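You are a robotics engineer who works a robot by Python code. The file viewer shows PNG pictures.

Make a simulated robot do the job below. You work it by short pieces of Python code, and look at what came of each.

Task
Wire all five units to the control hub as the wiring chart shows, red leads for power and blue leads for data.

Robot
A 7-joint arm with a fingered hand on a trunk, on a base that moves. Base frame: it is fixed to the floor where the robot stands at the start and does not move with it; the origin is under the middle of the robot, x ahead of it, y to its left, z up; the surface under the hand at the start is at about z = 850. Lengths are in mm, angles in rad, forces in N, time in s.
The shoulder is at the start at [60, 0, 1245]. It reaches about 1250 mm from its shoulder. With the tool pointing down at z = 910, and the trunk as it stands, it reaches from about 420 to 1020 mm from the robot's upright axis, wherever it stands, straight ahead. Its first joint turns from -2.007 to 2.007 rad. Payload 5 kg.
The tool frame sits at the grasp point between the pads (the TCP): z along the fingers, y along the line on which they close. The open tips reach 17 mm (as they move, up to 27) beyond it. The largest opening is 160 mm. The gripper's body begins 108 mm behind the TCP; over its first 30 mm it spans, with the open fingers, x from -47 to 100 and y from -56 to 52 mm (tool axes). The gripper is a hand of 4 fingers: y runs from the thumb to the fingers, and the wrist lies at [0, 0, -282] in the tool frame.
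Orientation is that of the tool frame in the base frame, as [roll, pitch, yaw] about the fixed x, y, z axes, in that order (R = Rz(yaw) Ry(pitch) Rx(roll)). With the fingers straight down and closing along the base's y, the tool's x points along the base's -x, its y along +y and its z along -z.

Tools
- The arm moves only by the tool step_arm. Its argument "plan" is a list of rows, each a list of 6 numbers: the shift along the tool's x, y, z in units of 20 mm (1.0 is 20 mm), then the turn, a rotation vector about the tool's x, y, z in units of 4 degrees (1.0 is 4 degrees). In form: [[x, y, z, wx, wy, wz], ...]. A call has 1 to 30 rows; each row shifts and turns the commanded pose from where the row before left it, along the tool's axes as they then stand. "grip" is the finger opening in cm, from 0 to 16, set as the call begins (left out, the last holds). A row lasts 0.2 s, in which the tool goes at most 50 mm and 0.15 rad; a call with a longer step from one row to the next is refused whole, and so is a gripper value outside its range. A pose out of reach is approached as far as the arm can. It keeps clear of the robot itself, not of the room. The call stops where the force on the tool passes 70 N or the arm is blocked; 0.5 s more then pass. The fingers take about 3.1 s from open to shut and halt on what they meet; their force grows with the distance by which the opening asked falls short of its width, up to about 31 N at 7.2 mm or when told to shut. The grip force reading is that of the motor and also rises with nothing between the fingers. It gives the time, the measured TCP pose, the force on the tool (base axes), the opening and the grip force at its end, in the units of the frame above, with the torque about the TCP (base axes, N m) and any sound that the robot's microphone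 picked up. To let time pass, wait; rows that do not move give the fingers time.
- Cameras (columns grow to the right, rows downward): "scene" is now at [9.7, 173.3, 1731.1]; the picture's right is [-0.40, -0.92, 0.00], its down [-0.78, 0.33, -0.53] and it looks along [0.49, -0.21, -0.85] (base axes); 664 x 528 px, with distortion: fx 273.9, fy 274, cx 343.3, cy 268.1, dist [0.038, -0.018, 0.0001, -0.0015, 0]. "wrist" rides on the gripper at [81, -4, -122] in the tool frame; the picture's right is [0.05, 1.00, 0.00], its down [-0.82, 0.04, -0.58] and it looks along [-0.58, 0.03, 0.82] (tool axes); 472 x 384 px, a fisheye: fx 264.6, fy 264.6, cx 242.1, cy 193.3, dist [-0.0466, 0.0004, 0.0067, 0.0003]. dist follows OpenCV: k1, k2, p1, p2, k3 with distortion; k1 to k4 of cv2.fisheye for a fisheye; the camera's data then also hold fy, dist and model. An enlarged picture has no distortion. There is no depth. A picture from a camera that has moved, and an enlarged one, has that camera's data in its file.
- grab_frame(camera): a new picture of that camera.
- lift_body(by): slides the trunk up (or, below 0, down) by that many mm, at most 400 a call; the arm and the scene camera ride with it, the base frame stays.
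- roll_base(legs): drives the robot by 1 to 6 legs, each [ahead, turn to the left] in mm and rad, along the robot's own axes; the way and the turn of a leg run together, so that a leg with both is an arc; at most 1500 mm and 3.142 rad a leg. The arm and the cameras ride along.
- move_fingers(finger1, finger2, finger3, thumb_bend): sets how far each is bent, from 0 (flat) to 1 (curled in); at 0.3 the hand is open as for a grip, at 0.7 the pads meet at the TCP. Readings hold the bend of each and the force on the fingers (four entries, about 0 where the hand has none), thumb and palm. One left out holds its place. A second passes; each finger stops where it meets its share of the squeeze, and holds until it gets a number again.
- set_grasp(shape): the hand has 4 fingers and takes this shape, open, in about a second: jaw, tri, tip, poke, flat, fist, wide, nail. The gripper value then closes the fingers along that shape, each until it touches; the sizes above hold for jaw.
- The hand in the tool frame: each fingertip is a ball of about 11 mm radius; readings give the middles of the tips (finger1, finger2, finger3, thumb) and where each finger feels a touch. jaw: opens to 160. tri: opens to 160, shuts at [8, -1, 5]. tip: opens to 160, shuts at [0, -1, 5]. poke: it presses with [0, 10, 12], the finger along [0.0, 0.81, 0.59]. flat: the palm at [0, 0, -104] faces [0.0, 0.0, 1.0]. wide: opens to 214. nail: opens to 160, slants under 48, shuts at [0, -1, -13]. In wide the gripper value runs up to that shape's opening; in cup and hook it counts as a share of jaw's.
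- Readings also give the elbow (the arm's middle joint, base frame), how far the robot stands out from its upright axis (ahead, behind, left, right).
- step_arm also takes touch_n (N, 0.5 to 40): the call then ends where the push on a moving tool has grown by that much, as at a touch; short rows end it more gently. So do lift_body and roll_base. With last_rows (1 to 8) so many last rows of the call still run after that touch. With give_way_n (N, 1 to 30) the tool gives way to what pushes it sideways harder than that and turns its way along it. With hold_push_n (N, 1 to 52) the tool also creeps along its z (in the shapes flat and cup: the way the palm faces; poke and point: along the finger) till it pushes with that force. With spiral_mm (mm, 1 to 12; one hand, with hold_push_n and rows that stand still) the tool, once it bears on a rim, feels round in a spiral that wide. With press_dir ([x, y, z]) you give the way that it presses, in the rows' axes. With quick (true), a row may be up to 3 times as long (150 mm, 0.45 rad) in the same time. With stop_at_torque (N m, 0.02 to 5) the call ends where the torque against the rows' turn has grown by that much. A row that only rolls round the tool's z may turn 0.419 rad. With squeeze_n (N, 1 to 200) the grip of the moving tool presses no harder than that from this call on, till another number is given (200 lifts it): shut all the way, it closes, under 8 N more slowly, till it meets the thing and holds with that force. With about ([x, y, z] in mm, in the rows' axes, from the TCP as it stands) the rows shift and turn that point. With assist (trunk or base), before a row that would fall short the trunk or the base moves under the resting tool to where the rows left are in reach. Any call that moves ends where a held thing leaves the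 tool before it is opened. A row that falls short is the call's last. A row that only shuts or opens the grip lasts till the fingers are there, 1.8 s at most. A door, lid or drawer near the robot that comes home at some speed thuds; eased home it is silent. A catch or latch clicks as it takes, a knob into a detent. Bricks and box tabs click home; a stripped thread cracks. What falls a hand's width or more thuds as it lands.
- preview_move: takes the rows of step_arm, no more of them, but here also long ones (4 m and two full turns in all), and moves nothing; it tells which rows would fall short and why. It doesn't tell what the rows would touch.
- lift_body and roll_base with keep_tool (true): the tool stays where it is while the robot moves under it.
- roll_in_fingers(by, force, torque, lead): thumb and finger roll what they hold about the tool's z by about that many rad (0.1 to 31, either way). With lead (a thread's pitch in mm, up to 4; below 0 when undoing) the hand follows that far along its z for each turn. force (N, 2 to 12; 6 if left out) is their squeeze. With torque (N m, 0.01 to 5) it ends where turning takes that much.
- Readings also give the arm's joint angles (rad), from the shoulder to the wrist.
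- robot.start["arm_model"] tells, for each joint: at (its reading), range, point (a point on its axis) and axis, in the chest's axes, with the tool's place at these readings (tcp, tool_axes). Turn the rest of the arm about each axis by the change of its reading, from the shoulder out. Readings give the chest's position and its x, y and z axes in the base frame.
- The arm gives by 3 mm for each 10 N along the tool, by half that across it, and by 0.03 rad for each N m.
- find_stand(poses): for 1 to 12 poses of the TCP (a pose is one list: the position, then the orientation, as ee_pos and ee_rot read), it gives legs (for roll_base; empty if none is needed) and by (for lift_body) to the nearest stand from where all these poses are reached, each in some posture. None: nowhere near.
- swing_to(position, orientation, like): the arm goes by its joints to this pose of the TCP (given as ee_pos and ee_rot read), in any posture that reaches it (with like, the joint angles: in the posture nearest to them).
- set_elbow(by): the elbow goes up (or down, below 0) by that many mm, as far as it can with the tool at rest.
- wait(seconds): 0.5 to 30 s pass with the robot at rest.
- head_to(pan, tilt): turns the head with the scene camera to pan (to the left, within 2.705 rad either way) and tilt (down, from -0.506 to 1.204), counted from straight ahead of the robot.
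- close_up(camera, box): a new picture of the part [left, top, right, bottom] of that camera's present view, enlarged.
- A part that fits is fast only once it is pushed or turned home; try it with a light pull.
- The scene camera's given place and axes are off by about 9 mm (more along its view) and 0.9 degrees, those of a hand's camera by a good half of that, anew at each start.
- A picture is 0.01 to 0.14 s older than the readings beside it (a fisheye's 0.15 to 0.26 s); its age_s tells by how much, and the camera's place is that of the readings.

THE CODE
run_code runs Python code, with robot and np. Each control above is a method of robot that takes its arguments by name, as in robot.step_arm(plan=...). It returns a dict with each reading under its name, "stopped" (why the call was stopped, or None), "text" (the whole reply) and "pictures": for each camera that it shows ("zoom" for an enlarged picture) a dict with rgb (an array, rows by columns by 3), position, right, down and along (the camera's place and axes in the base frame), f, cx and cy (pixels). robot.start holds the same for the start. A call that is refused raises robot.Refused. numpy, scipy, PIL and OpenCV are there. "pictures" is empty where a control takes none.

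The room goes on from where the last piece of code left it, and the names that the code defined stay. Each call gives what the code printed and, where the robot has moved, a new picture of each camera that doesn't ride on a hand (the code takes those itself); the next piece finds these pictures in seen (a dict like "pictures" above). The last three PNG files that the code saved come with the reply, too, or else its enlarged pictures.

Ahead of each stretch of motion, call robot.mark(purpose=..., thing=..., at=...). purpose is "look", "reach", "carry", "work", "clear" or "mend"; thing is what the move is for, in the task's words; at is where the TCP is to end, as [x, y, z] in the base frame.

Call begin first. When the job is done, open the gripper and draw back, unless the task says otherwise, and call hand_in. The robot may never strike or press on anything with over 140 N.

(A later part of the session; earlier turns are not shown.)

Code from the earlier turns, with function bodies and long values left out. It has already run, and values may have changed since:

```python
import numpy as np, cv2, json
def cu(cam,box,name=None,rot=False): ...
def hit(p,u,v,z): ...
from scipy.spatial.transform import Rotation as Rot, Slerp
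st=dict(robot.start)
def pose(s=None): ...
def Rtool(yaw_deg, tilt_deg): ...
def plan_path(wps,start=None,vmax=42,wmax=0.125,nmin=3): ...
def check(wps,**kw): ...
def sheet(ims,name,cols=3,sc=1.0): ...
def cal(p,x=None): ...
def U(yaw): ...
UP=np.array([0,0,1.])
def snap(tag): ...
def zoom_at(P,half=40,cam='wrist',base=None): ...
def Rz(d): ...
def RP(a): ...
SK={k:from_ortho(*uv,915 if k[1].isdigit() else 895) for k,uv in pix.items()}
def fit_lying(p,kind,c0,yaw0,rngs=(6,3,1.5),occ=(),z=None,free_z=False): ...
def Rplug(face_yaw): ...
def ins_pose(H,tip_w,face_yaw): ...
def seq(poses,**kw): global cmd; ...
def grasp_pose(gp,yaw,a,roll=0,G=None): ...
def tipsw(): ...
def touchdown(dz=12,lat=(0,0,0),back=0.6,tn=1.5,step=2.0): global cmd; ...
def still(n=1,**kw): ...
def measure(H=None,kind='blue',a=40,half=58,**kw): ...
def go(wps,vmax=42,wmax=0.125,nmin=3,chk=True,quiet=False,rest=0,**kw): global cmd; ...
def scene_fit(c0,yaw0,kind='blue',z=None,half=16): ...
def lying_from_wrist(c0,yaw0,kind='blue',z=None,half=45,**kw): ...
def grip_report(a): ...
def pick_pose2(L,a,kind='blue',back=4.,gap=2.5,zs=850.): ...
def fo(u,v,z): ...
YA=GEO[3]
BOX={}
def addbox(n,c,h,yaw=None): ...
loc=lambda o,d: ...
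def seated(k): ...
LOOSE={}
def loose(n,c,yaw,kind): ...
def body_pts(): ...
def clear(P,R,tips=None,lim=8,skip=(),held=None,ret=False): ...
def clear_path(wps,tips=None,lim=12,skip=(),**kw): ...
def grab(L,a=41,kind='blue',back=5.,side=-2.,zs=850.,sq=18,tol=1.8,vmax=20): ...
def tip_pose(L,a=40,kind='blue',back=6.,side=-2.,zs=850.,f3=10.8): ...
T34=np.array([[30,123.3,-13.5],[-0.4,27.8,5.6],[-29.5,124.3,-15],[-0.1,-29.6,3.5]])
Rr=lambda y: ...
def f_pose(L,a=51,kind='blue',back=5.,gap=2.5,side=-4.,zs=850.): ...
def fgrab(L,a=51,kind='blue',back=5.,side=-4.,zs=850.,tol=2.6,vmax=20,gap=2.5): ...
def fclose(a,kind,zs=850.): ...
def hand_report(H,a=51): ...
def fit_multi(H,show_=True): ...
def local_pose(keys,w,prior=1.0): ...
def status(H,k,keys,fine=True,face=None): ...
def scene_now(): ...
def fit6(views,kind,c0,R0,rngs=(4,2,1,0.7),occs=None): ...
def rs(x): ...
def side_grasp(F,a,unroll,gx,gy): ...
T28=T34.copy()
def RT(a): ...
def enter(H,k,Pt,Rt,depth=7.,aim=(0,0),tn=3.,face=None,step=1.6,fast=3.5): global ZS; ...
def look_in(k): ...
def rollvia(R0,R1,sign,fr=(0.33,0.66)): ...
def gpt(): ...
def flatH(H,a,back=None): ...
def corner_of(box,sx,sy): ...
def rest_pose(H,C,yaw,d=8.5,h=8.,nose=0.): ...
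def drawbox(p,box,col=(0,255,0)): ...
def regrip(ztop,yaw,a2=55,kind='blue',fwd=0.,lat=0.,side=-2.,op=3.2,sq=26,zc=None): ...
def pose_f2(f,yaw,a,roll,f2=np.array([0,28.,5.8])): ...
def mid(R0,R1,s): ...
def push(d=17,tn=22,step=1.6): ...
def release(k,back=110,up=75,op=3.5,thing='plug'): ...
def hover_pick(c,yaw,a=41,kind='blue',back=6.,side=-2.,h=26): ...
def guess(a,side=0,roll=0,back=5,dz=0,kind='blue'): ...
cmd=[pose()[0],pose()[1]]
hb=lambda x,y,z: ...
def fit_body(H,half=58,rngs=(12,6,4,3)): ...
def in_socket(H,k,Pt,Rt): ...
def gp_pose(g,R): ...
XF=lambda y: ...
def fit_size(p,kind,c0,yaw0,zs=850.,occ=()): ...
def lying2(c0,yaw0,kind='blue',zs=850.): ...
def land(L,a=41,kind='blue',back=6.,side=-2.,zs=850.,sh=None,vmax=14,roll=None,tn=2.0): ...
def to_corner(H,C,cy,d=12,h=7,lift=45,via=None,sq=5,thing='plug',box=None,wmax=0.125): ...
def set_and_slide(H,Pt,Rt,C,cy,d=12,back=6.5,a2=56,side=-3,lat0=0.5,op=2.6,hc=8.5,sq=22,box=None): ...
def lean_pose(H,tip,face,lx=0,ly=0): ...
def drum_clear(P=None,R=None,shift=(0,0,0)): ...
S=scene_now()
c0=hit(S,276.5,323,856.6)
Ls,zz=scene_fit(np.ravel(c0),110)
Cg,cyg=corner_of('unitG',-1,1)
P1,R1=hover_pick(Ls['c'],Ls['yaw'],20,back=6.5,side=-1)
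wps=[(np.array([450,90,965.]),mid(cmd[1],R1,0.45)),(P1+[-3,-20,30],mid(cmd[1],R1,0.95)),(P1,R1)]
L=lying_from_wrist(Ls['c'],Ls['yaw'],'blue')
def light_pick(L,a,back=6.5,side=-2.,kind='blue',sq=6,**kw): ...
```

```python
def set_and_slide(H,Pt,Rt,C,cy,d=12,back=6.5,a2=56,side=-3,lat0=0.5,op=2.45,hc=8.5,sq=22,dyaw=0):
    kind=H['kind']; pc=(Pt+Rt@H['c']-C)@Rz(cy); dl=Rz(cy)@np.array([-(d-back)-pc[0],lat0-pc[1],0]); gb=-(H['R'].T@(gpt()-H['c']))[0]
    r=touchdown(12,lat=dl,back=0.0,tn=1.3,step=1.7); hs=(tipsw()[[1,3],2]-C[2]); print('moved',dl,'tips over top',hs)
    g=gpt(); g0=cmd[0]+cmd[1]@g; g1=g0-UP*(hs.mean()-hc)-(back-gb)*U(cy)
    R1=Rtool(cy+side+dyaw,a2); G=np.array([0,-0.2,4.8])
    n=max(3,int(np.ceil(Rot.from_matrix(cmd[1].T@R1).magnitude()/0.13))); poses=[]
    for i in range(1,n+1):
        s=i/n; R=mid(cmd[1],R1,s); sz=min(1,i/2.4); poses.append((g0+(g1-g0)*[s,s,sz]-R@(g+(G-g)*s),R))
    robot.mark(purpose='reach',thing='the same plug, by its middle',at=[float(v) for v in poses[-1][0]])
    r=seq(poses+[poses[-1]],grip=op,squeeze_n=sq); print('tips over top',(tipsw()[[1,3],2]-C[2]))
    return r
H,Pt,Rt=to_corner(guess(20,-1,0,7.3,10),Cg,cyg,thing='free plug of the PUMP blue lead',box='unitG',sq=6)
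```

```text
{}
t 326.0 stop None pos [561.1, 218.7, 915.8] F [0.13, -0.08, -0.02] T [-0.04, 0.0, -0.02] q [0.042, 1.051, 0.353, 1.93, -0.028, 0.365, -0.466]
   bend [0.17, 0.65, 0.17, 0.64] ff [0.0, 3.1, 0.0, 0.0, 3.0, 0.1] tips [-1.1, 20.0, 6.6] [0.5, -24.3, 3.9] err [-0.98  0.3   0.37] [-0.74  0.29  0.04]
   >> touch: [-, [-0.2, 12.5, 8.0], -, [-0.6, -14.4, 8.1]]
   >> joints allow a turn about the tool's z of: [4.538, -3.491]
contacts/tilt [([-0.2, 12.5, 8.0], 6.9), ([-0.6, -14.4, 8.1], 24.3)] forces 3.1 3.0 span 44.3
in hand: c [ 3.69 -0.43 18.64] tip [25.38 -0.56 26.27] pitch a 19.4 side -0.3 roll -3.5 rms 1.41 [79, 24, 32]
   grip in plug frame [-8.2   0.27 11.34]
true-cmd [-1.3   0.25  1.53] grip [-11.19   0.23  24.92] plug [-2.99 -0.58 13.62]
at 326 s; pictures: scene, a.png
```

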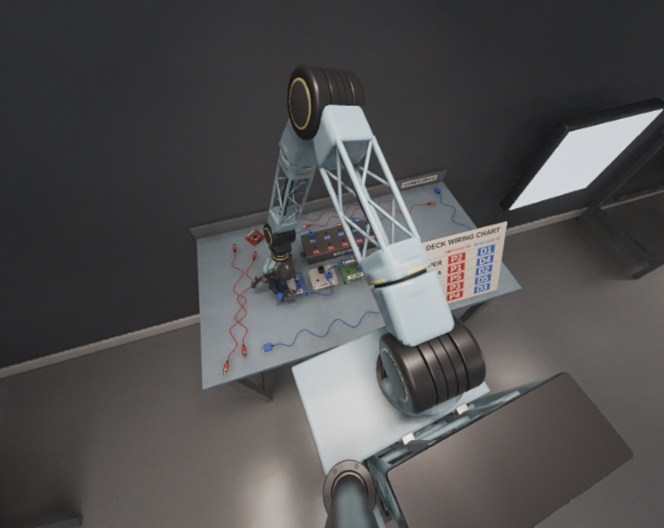

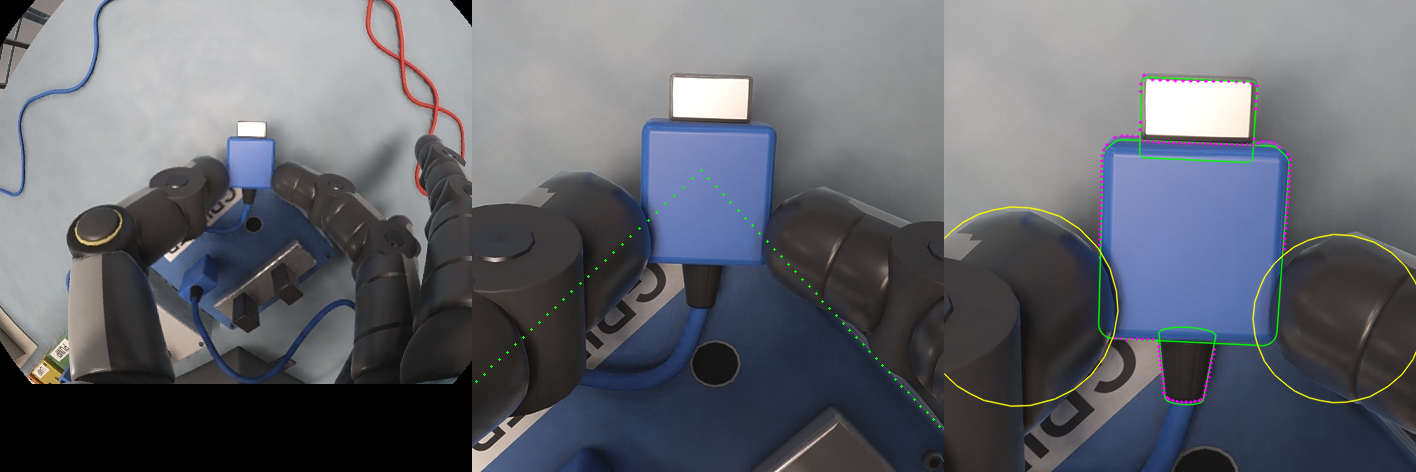

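```python
r=set_and_slide(H,Pt,Rt,Cg,cyg,d=11.5,back=6.5,a2=56,side=-3,op=2.42)
w=snap('slid'); H=hand_report(guess(56,0,0,6,3)); z=cu('wrist',[170,115,330,245]); sheet([w,drawbox(z,'unitG'),H['im']],'a.png',3)
```

```text
t 328.2 stop None pos [562.0, 218.7, 905.6] F [-0.2, 0.08, 0.67] T [-0.02, -0.02, 0.03] q [0.04, 1.07, 0.349, 1.922, -0.03, 0.356, -0.469]
   bend [0.15, 0.65, 0.15, 0.64] ff [0.1, 3.3, 0.1, 0.0, 3.2, 0.0] tips [-1.1, 20.0, 6.6] [0.5, -24.3, 3.9] err [0. 0. 0.] [-0.74  0.29  0.04]
   >> touch: [-, [-0.4, 11.4, 7.0], -, [-1.0, -14.4, 8.0]]
   >> joints allow a turn about the tool's z of: [4.538, -3.491]
   >> a touch in row 7; it went on from row 9
moved [ 0.42 -2.25  0.  ] tips over top [11.78 15.38]
t 329.6 stop None pos [562.7, 216.3, 899.5] F [0.6, -0.8, -0.2] T [0.04, 0.03, 0.02] q [0.436, 1.431, 0.63, 1.63, 0.059, 0.862, -0.766]
   bend [0.15, 0.64, 0.15, 0.63] ff [0.1, 0.4, 0.0, 0.0, 0.5, 0.1] tips [0.0, 21.7, 7.0] [0.1, -25.7, 4.5] err [ 1.19 -1.05  1.33] [-0.71  0.07  0.42]
   >> touch: [-, [1.3, 12.3, 8.2], -, [-0.7, -13.6, 2.4]]
   >> joints allow a turn about the tool's z of: [4.538, -2.618]
tips over top [ 8.35 10.24]
in hand: c [ 5.21  0.85 10.99] tip [17.52  2.96 30.31] pitch a 57.5 side 5.3 roll 0.8 rms 1.16 [59, 24, 16]
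   grip in plug frame [-7.35  1.36 -1.55]
   balls in plug frame [ -4.22 -21.36  -1.93] [-10.63  25.67  -1.19]
at 330 s; pictures: scene, a.png
```

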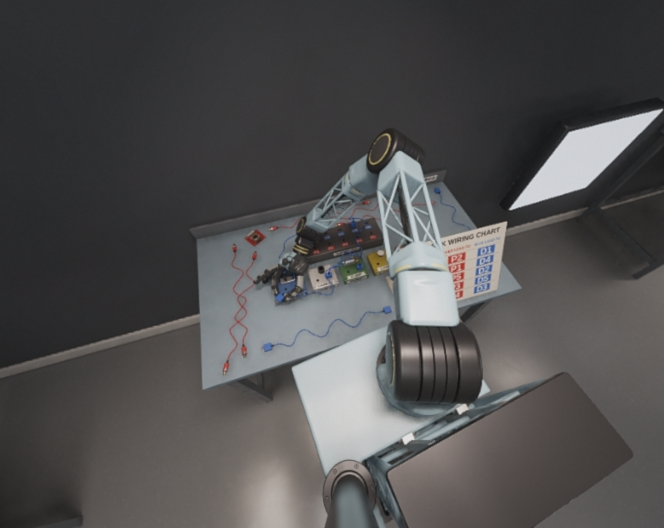

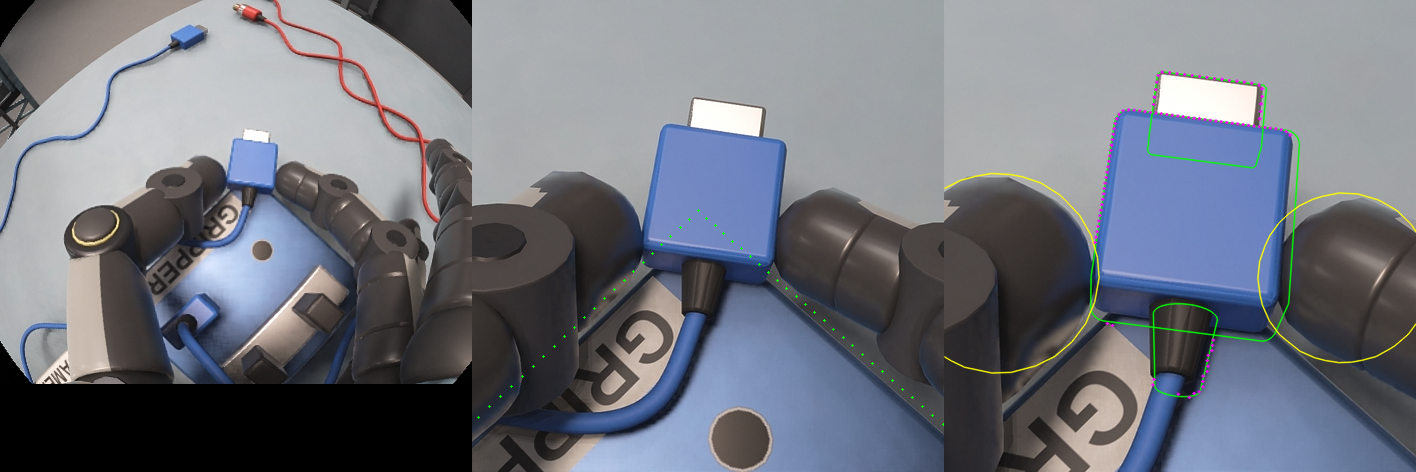

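```python
g=guess(56,6,0,9,3); H=hand_report(g); Hb=fit_body(H,rngs=(6,4,3)); z=cu('wrist',[205,150,295,223]); sheet([H['im'],Hb['im'],z],'a.png',3)
```

```text
in hand: c [ 2.49  1.13 16.83] tip [15.45  4.06 35.6 ] pitch a 55.4 side 7.3 roll -0.9 rms 0.32 [75, 24, 15]
   grip in plug frame [-10.71   0.9    4.31]
   balls in plug frame [ -6.8  -21.67   3.22] [-14.83  25.06   5.42]
body: c [ 2.57  1.17 16.62] a 56.0 side 7.5 roll -1.0 rms 0.45 balls [ -6.66 -21.63   2.88] [-14.83  25.07   5.15]
at 330 s; pictures: a.png
```

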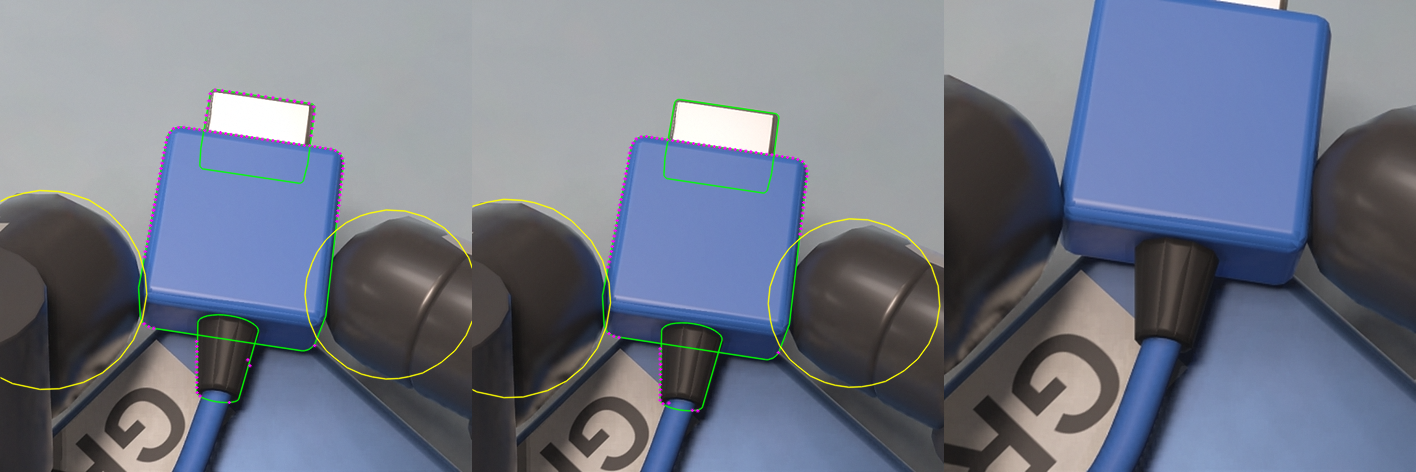

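```python
r=still(1,grip=0,squeeze_n=7); grip_report(56); H=hand_report(H); sheet([H['im']],'a.png',1)
Pn,Rn=ins_pose(H,SK['D2']+15*UP,YA); R0=cmd[1]
TD=np.array(st['fingertips']); TD[0]=[30,95,4]; TD[2]=[-30,95,4]
Ra,Rb,Rc=rollvia(R0,Rn,+1,(0.1,0.45,0.85))
wps=[(cmd[0]+[4,0,70],Ra),(np.array([650,120,1090.]),Rb),(Pn+[-15,15,75],Rc),(Pn,Rn)]
print(check(wps),clear_path(wps,TD,lim=25,skip=('unitG','hub','post1','post2','plate')),len(plan_path(wps))); print('seated',clear(Pn-24*UP,Rn,TD,lim=22),clear(Pn-24*UP,Rn,T28,lim=12))
```

```text
t 331.2 stop None pos [563.1, 218.1, 899.3] F [-0.05, -0.37, -0.09] T [0.01, -0.02, 0.0] q [0.438, 1.435, 0.63, 1.628, 0.061, 0.864, -0.766]
   bend [0.11, 0.65, 0.1, 0.63] ff [0.1, 2.0, 0.0, 0.0, 2.0, 0.0] tips [-0.2, 21.0, 5.7] [0.2, -24.7, 2.7] err [1.59 0.75 1.13] [-0.64  0.16  0.13]
   >> touch: [-, [0.8, 13.4, 6.4], -, [-1.1, -13.8, 3.4]]
   >> joints allow a turn about the tool's z of: [4.538, -2.618]
contacts/tilt [([0.8, 13.4, 6.4], -3.7), ([-1.1, -13.8, 3.4], 8.2)] forces 2.0 2.0 span 45.7
in hand: c [ 2.54  1.01 16.21] tip [15.5   3.74 35.02] pitch a 55.4 side 6.8 roll -0.7 rms 0.32 [71, 24, 13]
   grip in plug frame [-11.5    0.64   4.74]
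   balls in plug frame [ -7.77 -21.11   3.44] [-15.41  23.98   6.05]
roll 2.46
every row is in reach {'f3/table': (21.4, '1/22'), 'thumb/plugGd': (20.8, '1/22'), 'wrist/wall': (5.5, '22/22'), 'thumb/plugD1': (20.6, '22/22'), 'f1/plugD4': (23.2, '22/22'), 'f3/plugD4': (21.1, '22/22')} 22
seated {'f1/hub': -5.6, 'f2/hub': 11.0, 'f3/hub': 20.4, 'thumb/hub': 16.9, 'wrist/wall': 5.5, 'thumb/plugD1': 11.6, 'f3/plugD4': 14.1} {'f1/hub': 6.0, 'f2/hub': 10.5, 'wrist/wall': 5.5, 'thumb/plugD1': 9.8, 'f3/plugD4': -4.6}
at 332 s; pictures: scene, a.png
```

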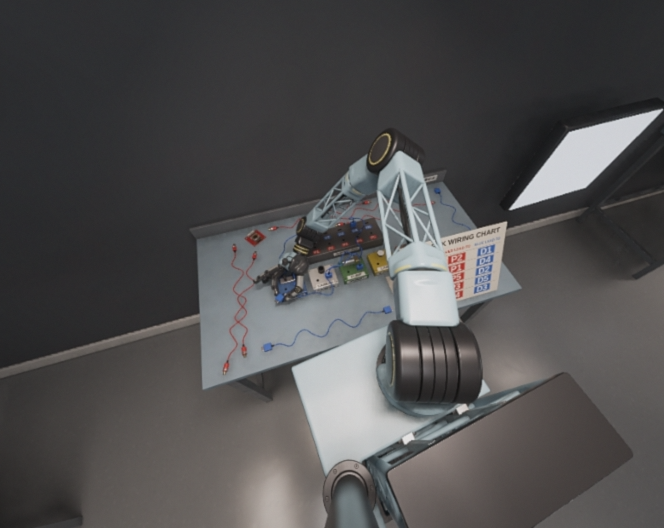

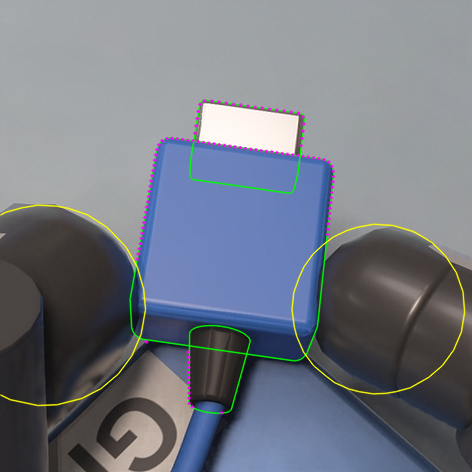

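```python
Hd=guess(60.5,-2,0,6,3); Rn=Rplug(YA)@Hd['R'].T; Pn=SK['D2']+15*UP-Rn@H['tip']
Ra,Rb,Rc=rollvia(R0,Rn,+1,(0.1,0.45,0.85))
wps=[(cmd[0]+[4,0,70],Ra),(np.array([650,120,1090.]),Rb),(Pn+[-15,15,75],Rc),(Pn,Rn)]
print(check(wps),clear_path(wps,TD,lim=25,skip=('unitG','hub','post1','post2','plate')),len(plan_path(wps)))
robot.mark(purpose='carry',thing='blue lead plug of the PUMP to hub socket D2',at=[float(v) for v in Pn])
r=go(wps,rest=2); grip_report(56)
if r['finger forces'][1]>0.7:
    H,Pt,Rt=status(H,'D2',['D2','D3','P1','P3','D5'])
else: sheet([snap('x')],'a.png',1)
```

```text
roll 2.51
every row is in reach {'f3/table': (20.9, '1/23'), 'thumb/plugGd': (20.4, '1/23'), 'thumb/plugD1': (13.5, '23/23'), 'f1/plugD4': (24.9, '23/23')} 23
t 336.9 stop None pos [777.6, -49.5, 968.7] F [0.28, 0.28, -0.06] T [-0.01, 0.0, 0.03] q [-0.063, 1.295, -0.257, 1.04, 0.225, 1.349, 1.503]
   bend [0.19, 0.65, 0.18, 0.64] ff [0.0, 2.6, 0.1, 0.0, 2.7, 0.0] tips [-0.2, 21.0, 5.7] [0.2, -24.7, 2.7] err [1.8  1.45 4.46] [-0.55 -0.13  0.18]
   >> touch: [-, [-0.3, 12.8, 6.9], -, [-0.9, -14.1, 3.0]]
   >> joints allow a turn about the tool's z of: [1.745, -5.061]
contacts/tilt [([-0.3, 12.8, 6.9], 9.4), ([-0.9, -14.1, 3.0], -4.0)] forces 2.6 2.7 span 45.7
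in hand: c [ 2.56  1.01 16.97] tip [16.95  2.94 34.8 ] pitch a 51.1 side 4.8 roll 0.2 rms 0.84 [81, 26, 27]
   grip in plug frame [-11.68   1.1    6.02]
fine: c [ 2.65  1.02 16.85] tip [16.62  2.97 35.02] a 52.4 side 4.9 roll -0.1 med 0.36 grip [-11.85   1.86   5.61]
D2 [ 0.09 -1.43  0.  ] 0.32 60 2.5 True
D3 [ 0.18 -0.85  0.  ] 0.17 60 2.5 True
P1 [ 0.23 -1.64  0.  ] 0.16 60 2.46 True
P3 [ 0.47 -0.75  0.  ] 0.18 60 2.5 True
TIP-SOCKET (hub axes) [ 2.79  3.5  18.89] axis deg [ 8.01 -7.37] face -5.5 true-cmd [2.14 2.95 4.42]
at 337 s; pictures: scene, a.png
```

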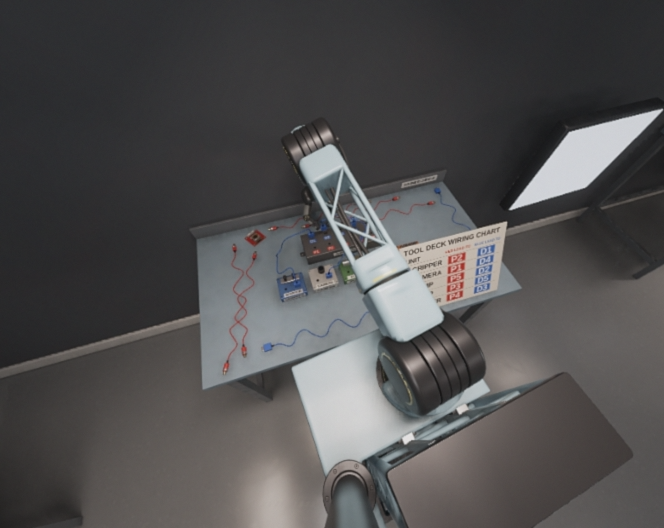

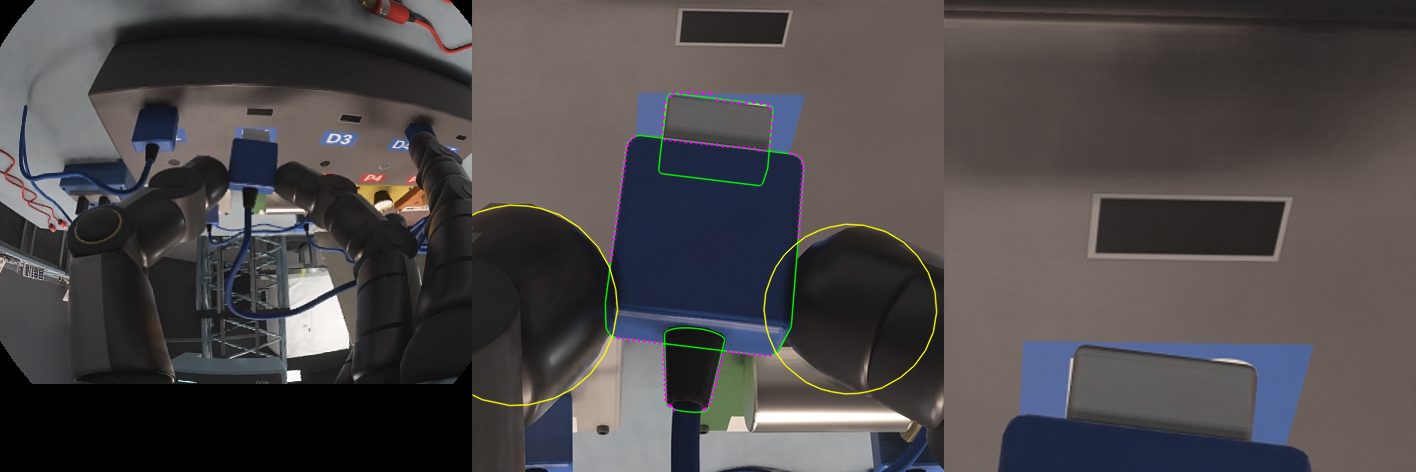

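```python
d=(Pt+Rt@H['tip']-SK['D2'])@Rz(YA); P0=cmd[0]+hb(-0.3-d[0],-0.1-d[1],0); h=d[2]; ZS=pose()[0][2]-h
robot.mark(purpose='work',thing='blue lead plug into hub socket D2',at=[float(v) for v in P0-UP*(h+14)])
poses=[(cmd[0]+(P0-cmd[0])*0.5-UP*4,cmd[1]),(P0-UP*8.5,cmd[1]),(P0-UP*13,cmd[1])]+[(P0-UP*(h+x),cmd[1]) for x in (-2.5,-1.2,0,1,2,3,4,5)]
r=seq(poses,touch_n=2.0); print('depth',ZS-r['ee_pos'][2]); grip_report(56)
w=snap('x'); H2=fit_body(H); Pt,Rt,_=local_pose(['D3','P1','P3'],w); in_socket(H2,'D2',Pt,Rt); look_in('D2')
```

```text
t 339.6 stop stopped in row 11: the force on the tool changed by as much as was asked; the commanded pose now lies on the row's line, as far along as the tool got pos [774.4, -53.6, 945.6] F [-0.4, 0.4, -0.4] T [-0.01, 0.01, 0.03] q [-0.056, 1.323, -0.255, 1.031, 0.229, 1.33, 1.497]
   bend [0.17, 0.65, 0.18, 0.64] ff [0.0, 3.6, 0.1, 0.0, 3.5, 0.0] tips [-0.2, 21.0, 5.7] [-0.2, -24.9, 4.3] err [0. 0. 0.] [-0.55 -0.13  0.18]
   >> touch: [-, [0.3, 13.2, 6.9], -, [-0.8, -13.1, 3.2]]
   >> joints allow a turn about the tool's z of: [1.745, -5.061]
   >> stopped in row 11: the force on the tool changed by as much as was asked; the commanded pose now lies on the row's line, as far along as the tool got
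depth 4.21032318258608
contacts/tilt [([0.3, 13.2, 6.9], 11.9), ([-0.8, -13.1, 3.2], -8.6)] forces 3.6 3.5 span 45.9
body: c [ 2.71  1.11 16.37] a 54.2 side 4.3 roll 0.3 rms 0.77 balls [ -8.83 -20.6    3.98] [-13.42  25.09   4.58]
D3 [ 0.59 -1.4   0.  ] 0.33 60 2.5 True
P1 [-7.23  0.98  0.  ] 0.44 16 0.3 False
P3 none
tip [-0.65 -0.92 -2.11] axis [ 6.27 -6.81] face -5.8 balls [array([ -0.3 , -17.56,  32.19]), array([ 0.07, 28.35, 31.36])]
at 340 s; pictures: scene, a.png
```

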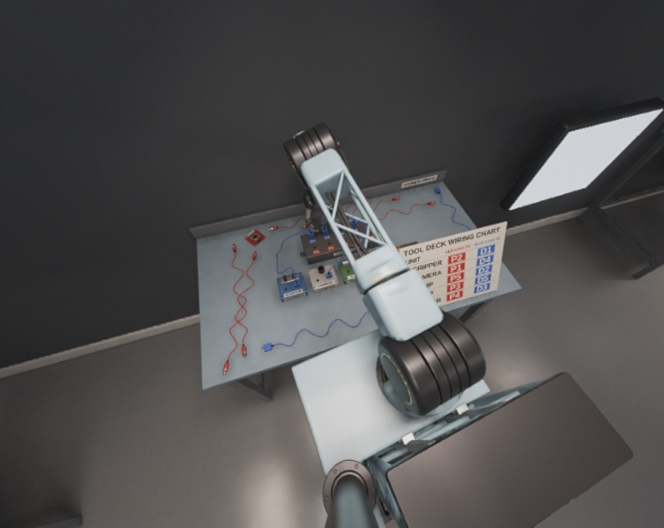

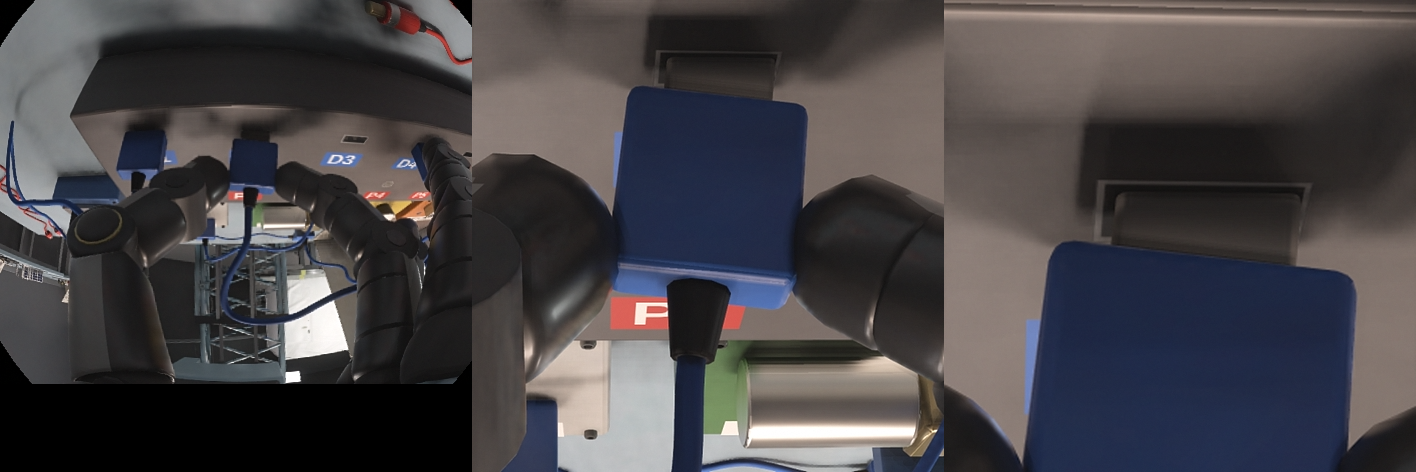

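```python
P0=cmd[0].copy(); z0=pose()[0][2]
r=seq([(P0+hb(x,y,z),cmd[1]) for x,y,z in ((0.3,-0.4,-1.5),(1.1,-1.5,-3),(2.0,-2.7,-4.5),(2.8,-3.8,-6),(3.1,-4.2,-7.5),(3.1,-4.2,-8.5),(3.1,-4.2,-8.5))],squeeze_n=8); grip_report(56)
w=snap('x'); H2=fit_body(guess(58,0,0,9,4)); Pt,Rt,_=local_pose(['D3','P1','P3'],w); in_socket(H2,'D2',Pt,Rt); look_in('D2')
```

```text
t 341.5 stop None pos [777.0, -57.2, 936.8] F [-0.2, -0.4, 1.4] T [0.02, -0.01, 0.02] q [-0.049, 1.344, -0.255, 1.007, 0.229, 1.333, 1.496]
   bend [0.19, 0.67, 0.2, 0.65] ff [0.0, 1.9, 0.0, 0.1, 1.9, 0.1] tips [-0.1, 17.5, 5.1] [0.3, -21.8, 4.2] err [-0.03  0.91 -0.3 ] [-0.53 -0.02  0.18]
   >> touch: [-, [1.4, 11.7, 4.8], -, [-0.4, -14.2, 2.9]]
   >> joints allow a turn about the tool's z of: [1.745, -5.061]
contacts/tilt [([1.4, 11.7, 4.8], 7.0), ([-0.4, -14.2, 2.9], -13.5)] forces 1.9 1.9 span 39.3
body: c [ 1.03 -0.38 13.95] a 52.9 side 0.5 roll -9.2 rms 1.44 balls [ -7.58 -18.43   1.5 ] [-8.41 20.22  8.66]
D3 [-0.89 -1.1   0.  ] 0.26 60 2.5 True
P1 [ 1.82 -4.13  0.  ] 0.61 19 0.63 False
P3 none
tip [ 1.65 -2.15 -8.07] axis [ 7.54 -2.92] face 3.8 balls [array([  2.12, -18.47,  23.73]), array([ 2.66, 20.82, 22.61])]
at 345 s; pictures: scene, a.png
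```

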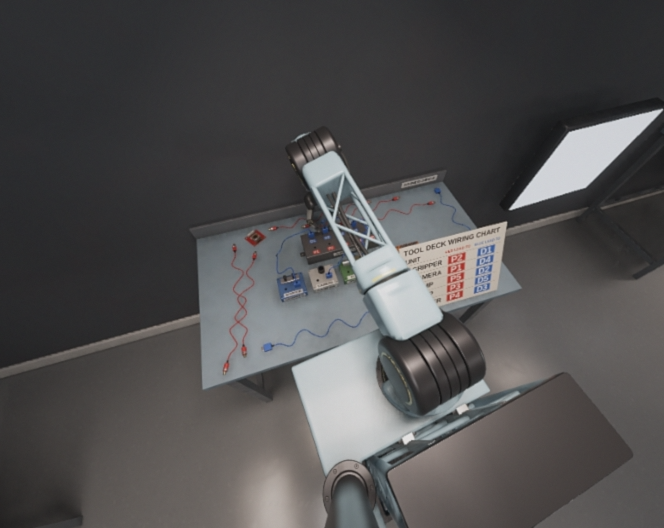

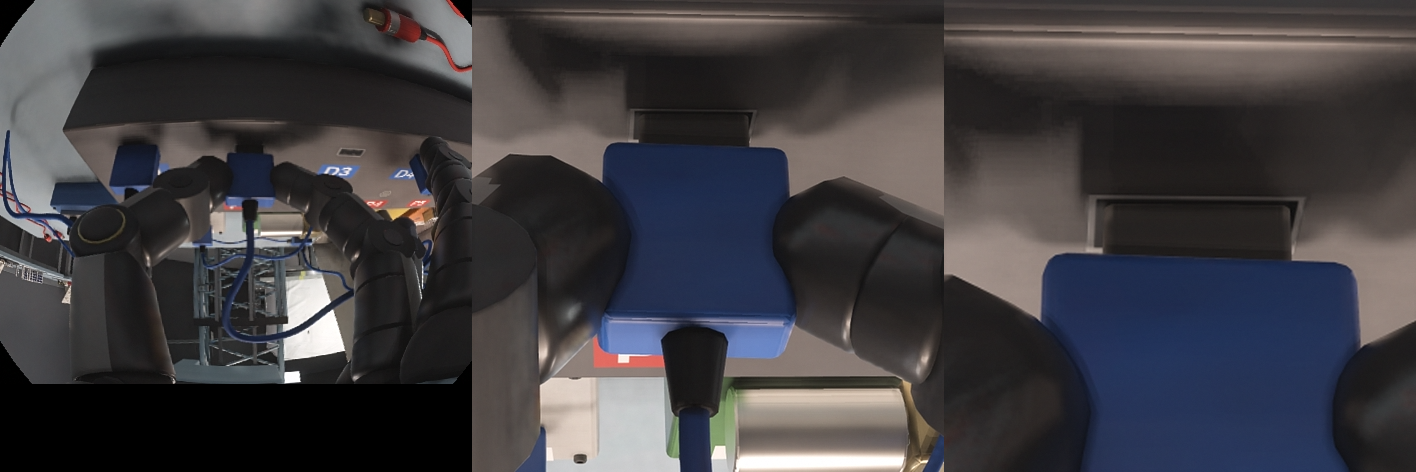

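```python
H2=fit_body(guess(60,-1,0,3,3)); in_socket(H2,'D2',Pt,Rt); sheet([H2['im']],'a.png',1); print(st['text'])
```

```text
body: c [-1.13 -0.98  8.49] a 62.8 side -0.7 roll 0.2 rms 0.41 balls [ -2.77 -18.43   2.53] [-2.9  20.87  3.15]
tip [-1.51 -0.85 -2.48] axis [-2.34 -1.78] face -6.1 balls [array([  2.12, -18.47,  23.73]), array([ 2.66, 20.82, 22.61])]
time_s: 341.5
ee_pos: [777.0, -57.2, 936.8]
ee_rot: [3.091, 0.513, -0.13]
force: [-0.2, -0.4, 1.4]
ft_torque: [0.02, -0.01, 0.02]
opening: 20.5
grasp_force: 3.6
shape: tip
bend: [0.19, 0.67, 0.2, 0.65]
finger forces: [0.0, 1.9, 0.0, 0.1, 1.9, 0.1]
fingertips: [[29.9, 104.4, -0.4], [-0.1, 17.5, 5.1], [-30.0, 103.3, 0.0], [0.3, -21.8, 4.2]]
touch: [-, [1.4, 11.7, 4.8], -, [-0.4, -14.2, 2.9]]
joint angles: [-0.049, 1.344, -0.255, 1.007, 0.229, 1.333, 1.496]
elbow: [556.0, 11.6, 1466.0]
joints allow a turn about the tool's z of: [1.745, -5.061]
trunk travel left (down, up): [-748.0, 242.0]
robot x, y, heading: [3.1, 0.3, -0.002]
stands out: [976.0, 310.0, 350.0, 350.0]
chest position: [0.5, 0.4, 1393.0]
chest axes: [[1.0, -0.0001, -0.0002], [0.0001, 1.0, -0.0001], [0.0002, 0.0001, 1.0]]
head pan, tilt: [-0.407, 1.011]
at 346 s; pictures: a.png
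```

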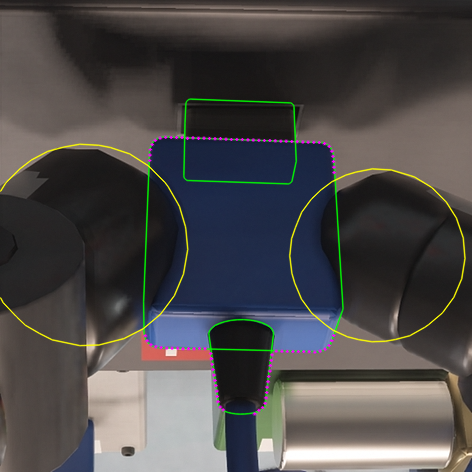

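```python
P0=cmd[0]+hb(-0.6,-0.3,0); z0=pose()[0][2]
r=seq([(P0-UP*x,cmd[1]) for x in np.r_[0,0.3,0.8,np.arange(2,20,1.7)]],touch_n=23,grip=0,squeeze_n=26); grip_report(58); print(z0-r['ee_pos'][2]); look_in('D2')
```

```text
t 349.6 stop stopped in row 14: the force on the tool changed by as much as was asked; the commanded pose now lies on the row's line, as far along as the tool got pos [777.3, -58.4, 930.3] F [-1.6, 0.3, 4.1] T [-0.06, 0.01, 0.18] q [-0.049, 1.36, -0.255, 0.991, 0.227, 1.333, 1.496]
   bend [0.26, 0.67, 0.26, 0.65] ff [1.8, 23.4, 0.0, 0.1, 24.3, 0.1] tips [-0.3, 16.9, 4.8] [0.1, -19.0, 3.3] err [0. 0. 0.] [-0.83  0.02  0.63]
   >> touch: [[27.7, 96.2, 12.2], [0.3, 12.0, 5.1], -, [0.2, -14.6, 3.3]]
   >> joints allow a turn about the tool's z of: [1.745, -5.061]
   >> heard: snap
   >> stopped in row 14: the force on the tool changed by as much as was asked; the commanded pose now lies on the row's line, as far along as the tool got
contacts/tilt [([0.3, 12.0, 5.1], 9.3), ([0.2, -14.6, 3.3], -2.2)] forces 23.4 24.3 span 35.9
6.5
at 350 s; pictures: scene, a.png
```

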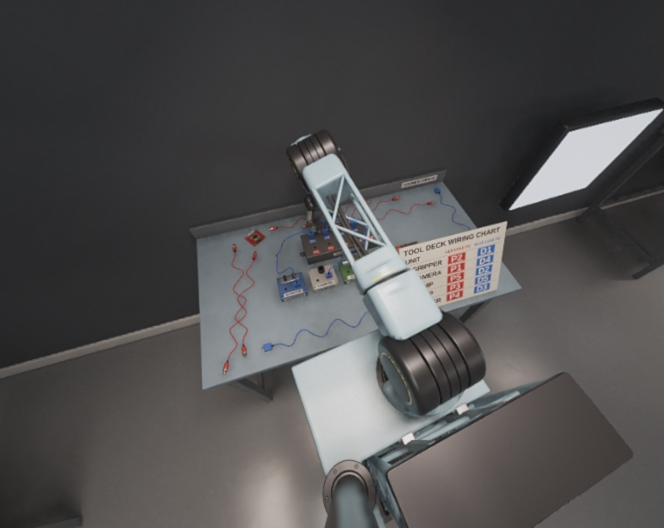

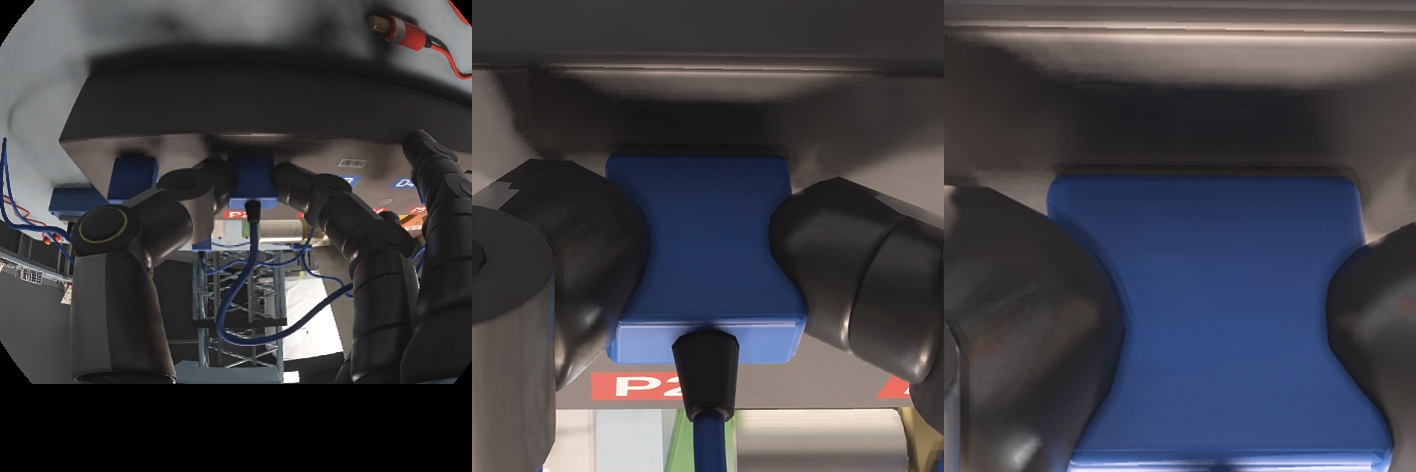

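```python
def release_wall(k,thing,up=160,fwd=24,yaw=None):
    P0=cmd[0].copy(); R=cmd[1]; yw=np.degrees(np.arctan2(R[1,0],R[0,0])); R1=Rtool(yw if yaw is None else yaw,-14); u=U(yw); Pe=P0+UP*up+fwd*u
    robot.mark(purpose='clear',thing=thing,at=[float(v) for v in Pe])
    wps=[(P0+UP*30+6*u,mid(R,R1,0.25)),(Pe,R1)]
    print(check(wps),clear_path(wps,T34,lim=15,skip=('hub',)))
    path=[(P0+UP*1.2,R),(P0+UP*1.6,R),(P0+UP*2,R)]+plan_path(wps,start=(P0+UP*2,R),vmax=34)
    r=seq(path+[path[-1]],grip=3.5); seated(k); return r
r=release_wall('D2','blue lead plug in hub socket D2')
w=snap('after D2'); z=cu('scene',[245,190,425,333]); sheet([w,z],'a.png',2)
```

```text
every row is in reach {'thumb/plugD1': (7.9, '1/6')}
t 352.0 stop None pos [800.5, -61.0, 1087.9] F [-0.6, -0.7, 0.2] T [0.03, 0.02, -0.01] q [-0.08, 0.993, -0.274, 1.325, 0.25, 1.101, 1.454]
   bend [0.01, 0.61, 0.01, 0.61] ff [0.1, 0.1, 0.0, 0.0, 0.1, 0.0] tips [-0.4, 29.1, 5.6] [-0.2, -30.5, 4.2] err [-0.6   0.46 -2.4 ] [-0.77 -0.09  0.18]
   >> joints allow a turn about the tool's z of: [1.92, -5.236]
at 352 s; pictures: scene, a.png
```

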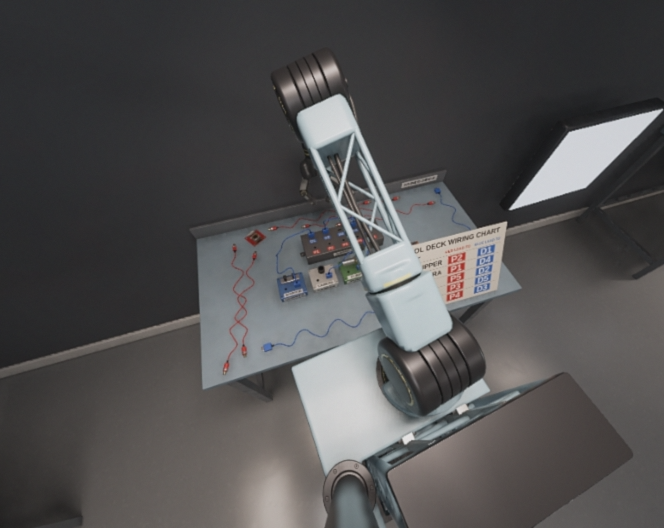

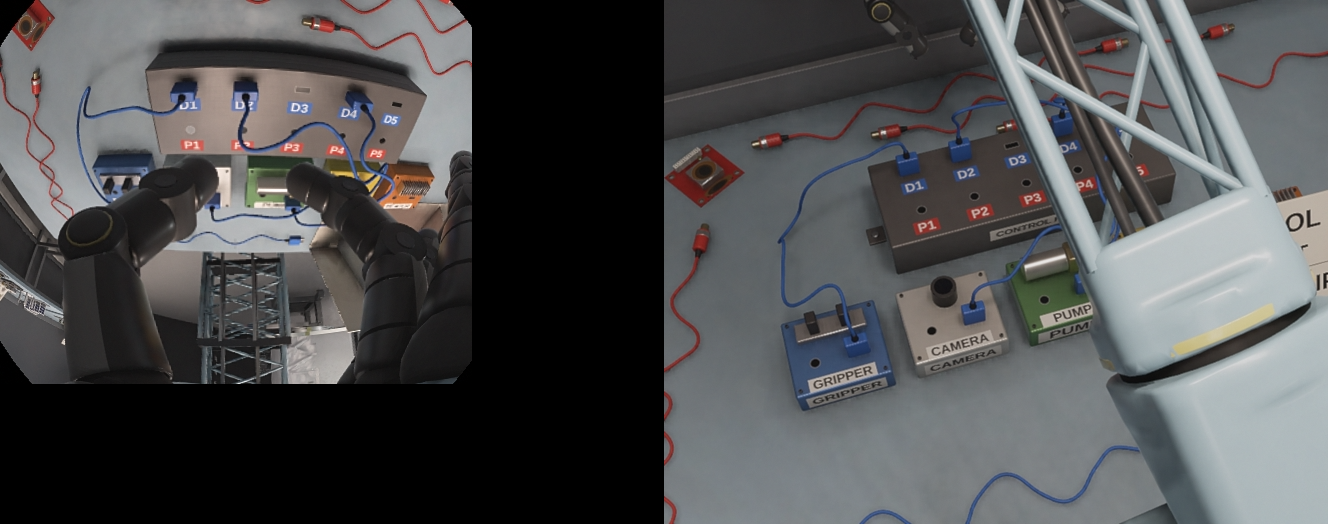

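```python
c0,y0_,_=LOOSE['B4l']; Ls,zz=scene_fit(c0,y0_); BOX.pop('looseB4l',None)
P1,R1=hover_pick(Ls['c'],Ls['yaw'],41,back=6,side=-2)
wps=[(np.array([640,120,1090.]),mid(cmd[1],R1,0.45)),(P1+[25,-25,70],mid(cmd[1],R1,0.92)),(P1,R1)]
print(check(wps),clear_path(wps,T34,lim=15))
robot.mark(purpose='reach',thing='blue lead plug for the LAMP unit',at=[float(v) for v in P1])
r=go(wps,rest=2)
L=lying_from_wrist(Ls['c'],Ls['yaw'],'blue'); z=cu('scene',[320,195,440,290]); sheet([L['w'],drawbox(L['w'],'table'),z],'a.png',3)
```

```text
blue [394.62 331.11 856.6 ] 84.1 0.68 128
every row is in reach {}
t 355.9 stop None pos [390.4, 317.5, 894.9] F [-0.09, 0.51, -0.81] T [0.0, 0.01, -0.02] q [0.311, 1.396, 0.602, 2.381, -0.215, -0.574, 0.133]
   bend [0.01, 0.61, 0.01, 0.61] ff [0.0, 0.0, 0.0, 0.0, 0.0, 0.0] tips [-0.4, 28.6, 6.3] [-0.2, -30.5, 4.2] err [-2.83 -0.79 -4.63] [-0.42  0.11  0.08]
   >> joints allow a turn about the tool's z of: [2.094, -5.061]
blue [395.41 329.97 856.6 ] 84.0 rms 0.77 128 cam-cmd [-3.21 -1.   -4.6 ] read-cmd [-2.83 -0.79 -4.63]
at 356 s; pictures: scene, a.png
```

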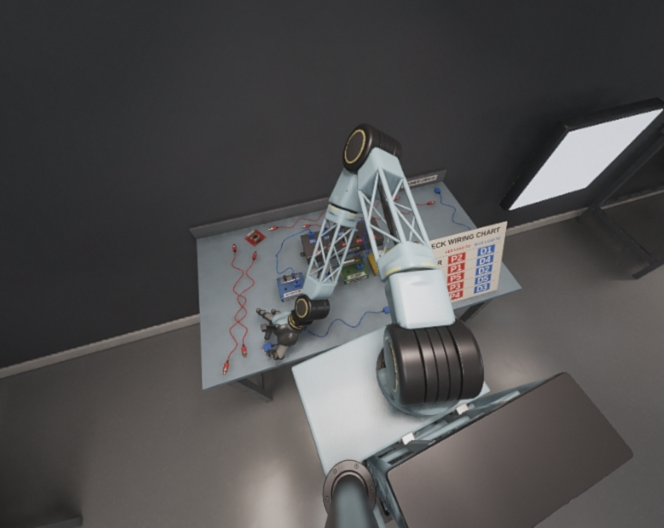

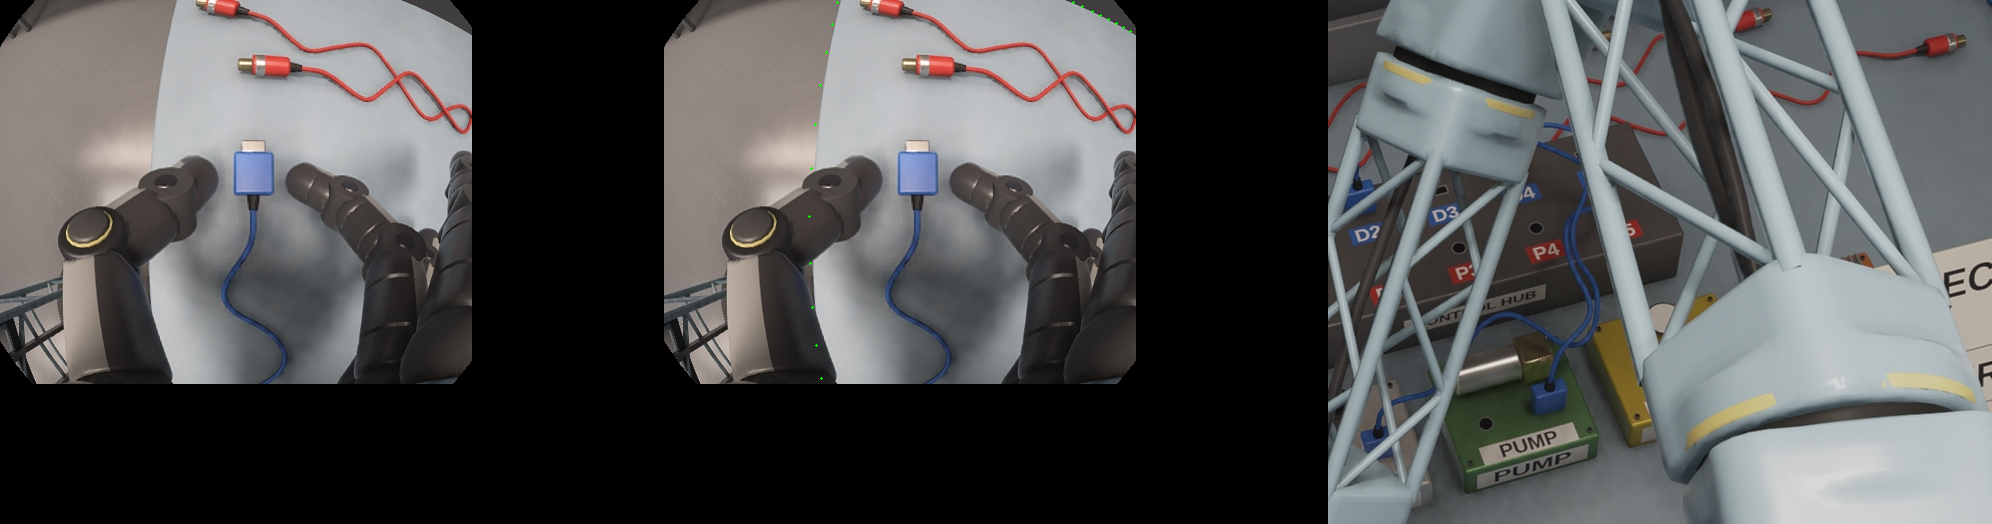

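```python
w=L['w']; a_=zoom_at([412,415,859],40,base=cal(w)); lr=fit_lying(cal(a_),'red',[412,415],176,rngs=(12,6,3,1.5)); print(lr['c'],lr['yaw'],lr['rms'])
x3,im3=fit_size(cal(a_),'red',lr['c'],lr['yaw']); sheet([a_,im3],'a.png',2,sc=1.5)
Lz=lying_from_wrist(L['c'],L['yaw'],'blue',free_z=True)
```

```text
[416.93 412.03 859.  ] 168.5734947992449 2.9820754385007007
red c [417.85 412.48] yaw 173.9 L 27.77 W 16.63 med 0.08 82
blue [395.52 330.11 855.5 ] 84.1 rms 0.32 128 cam-cmd [-3.21 -1.   -4.6 ] read-cmd [-2.83 -0.79 -4.63]
at 356 s; pictures: a.png
```

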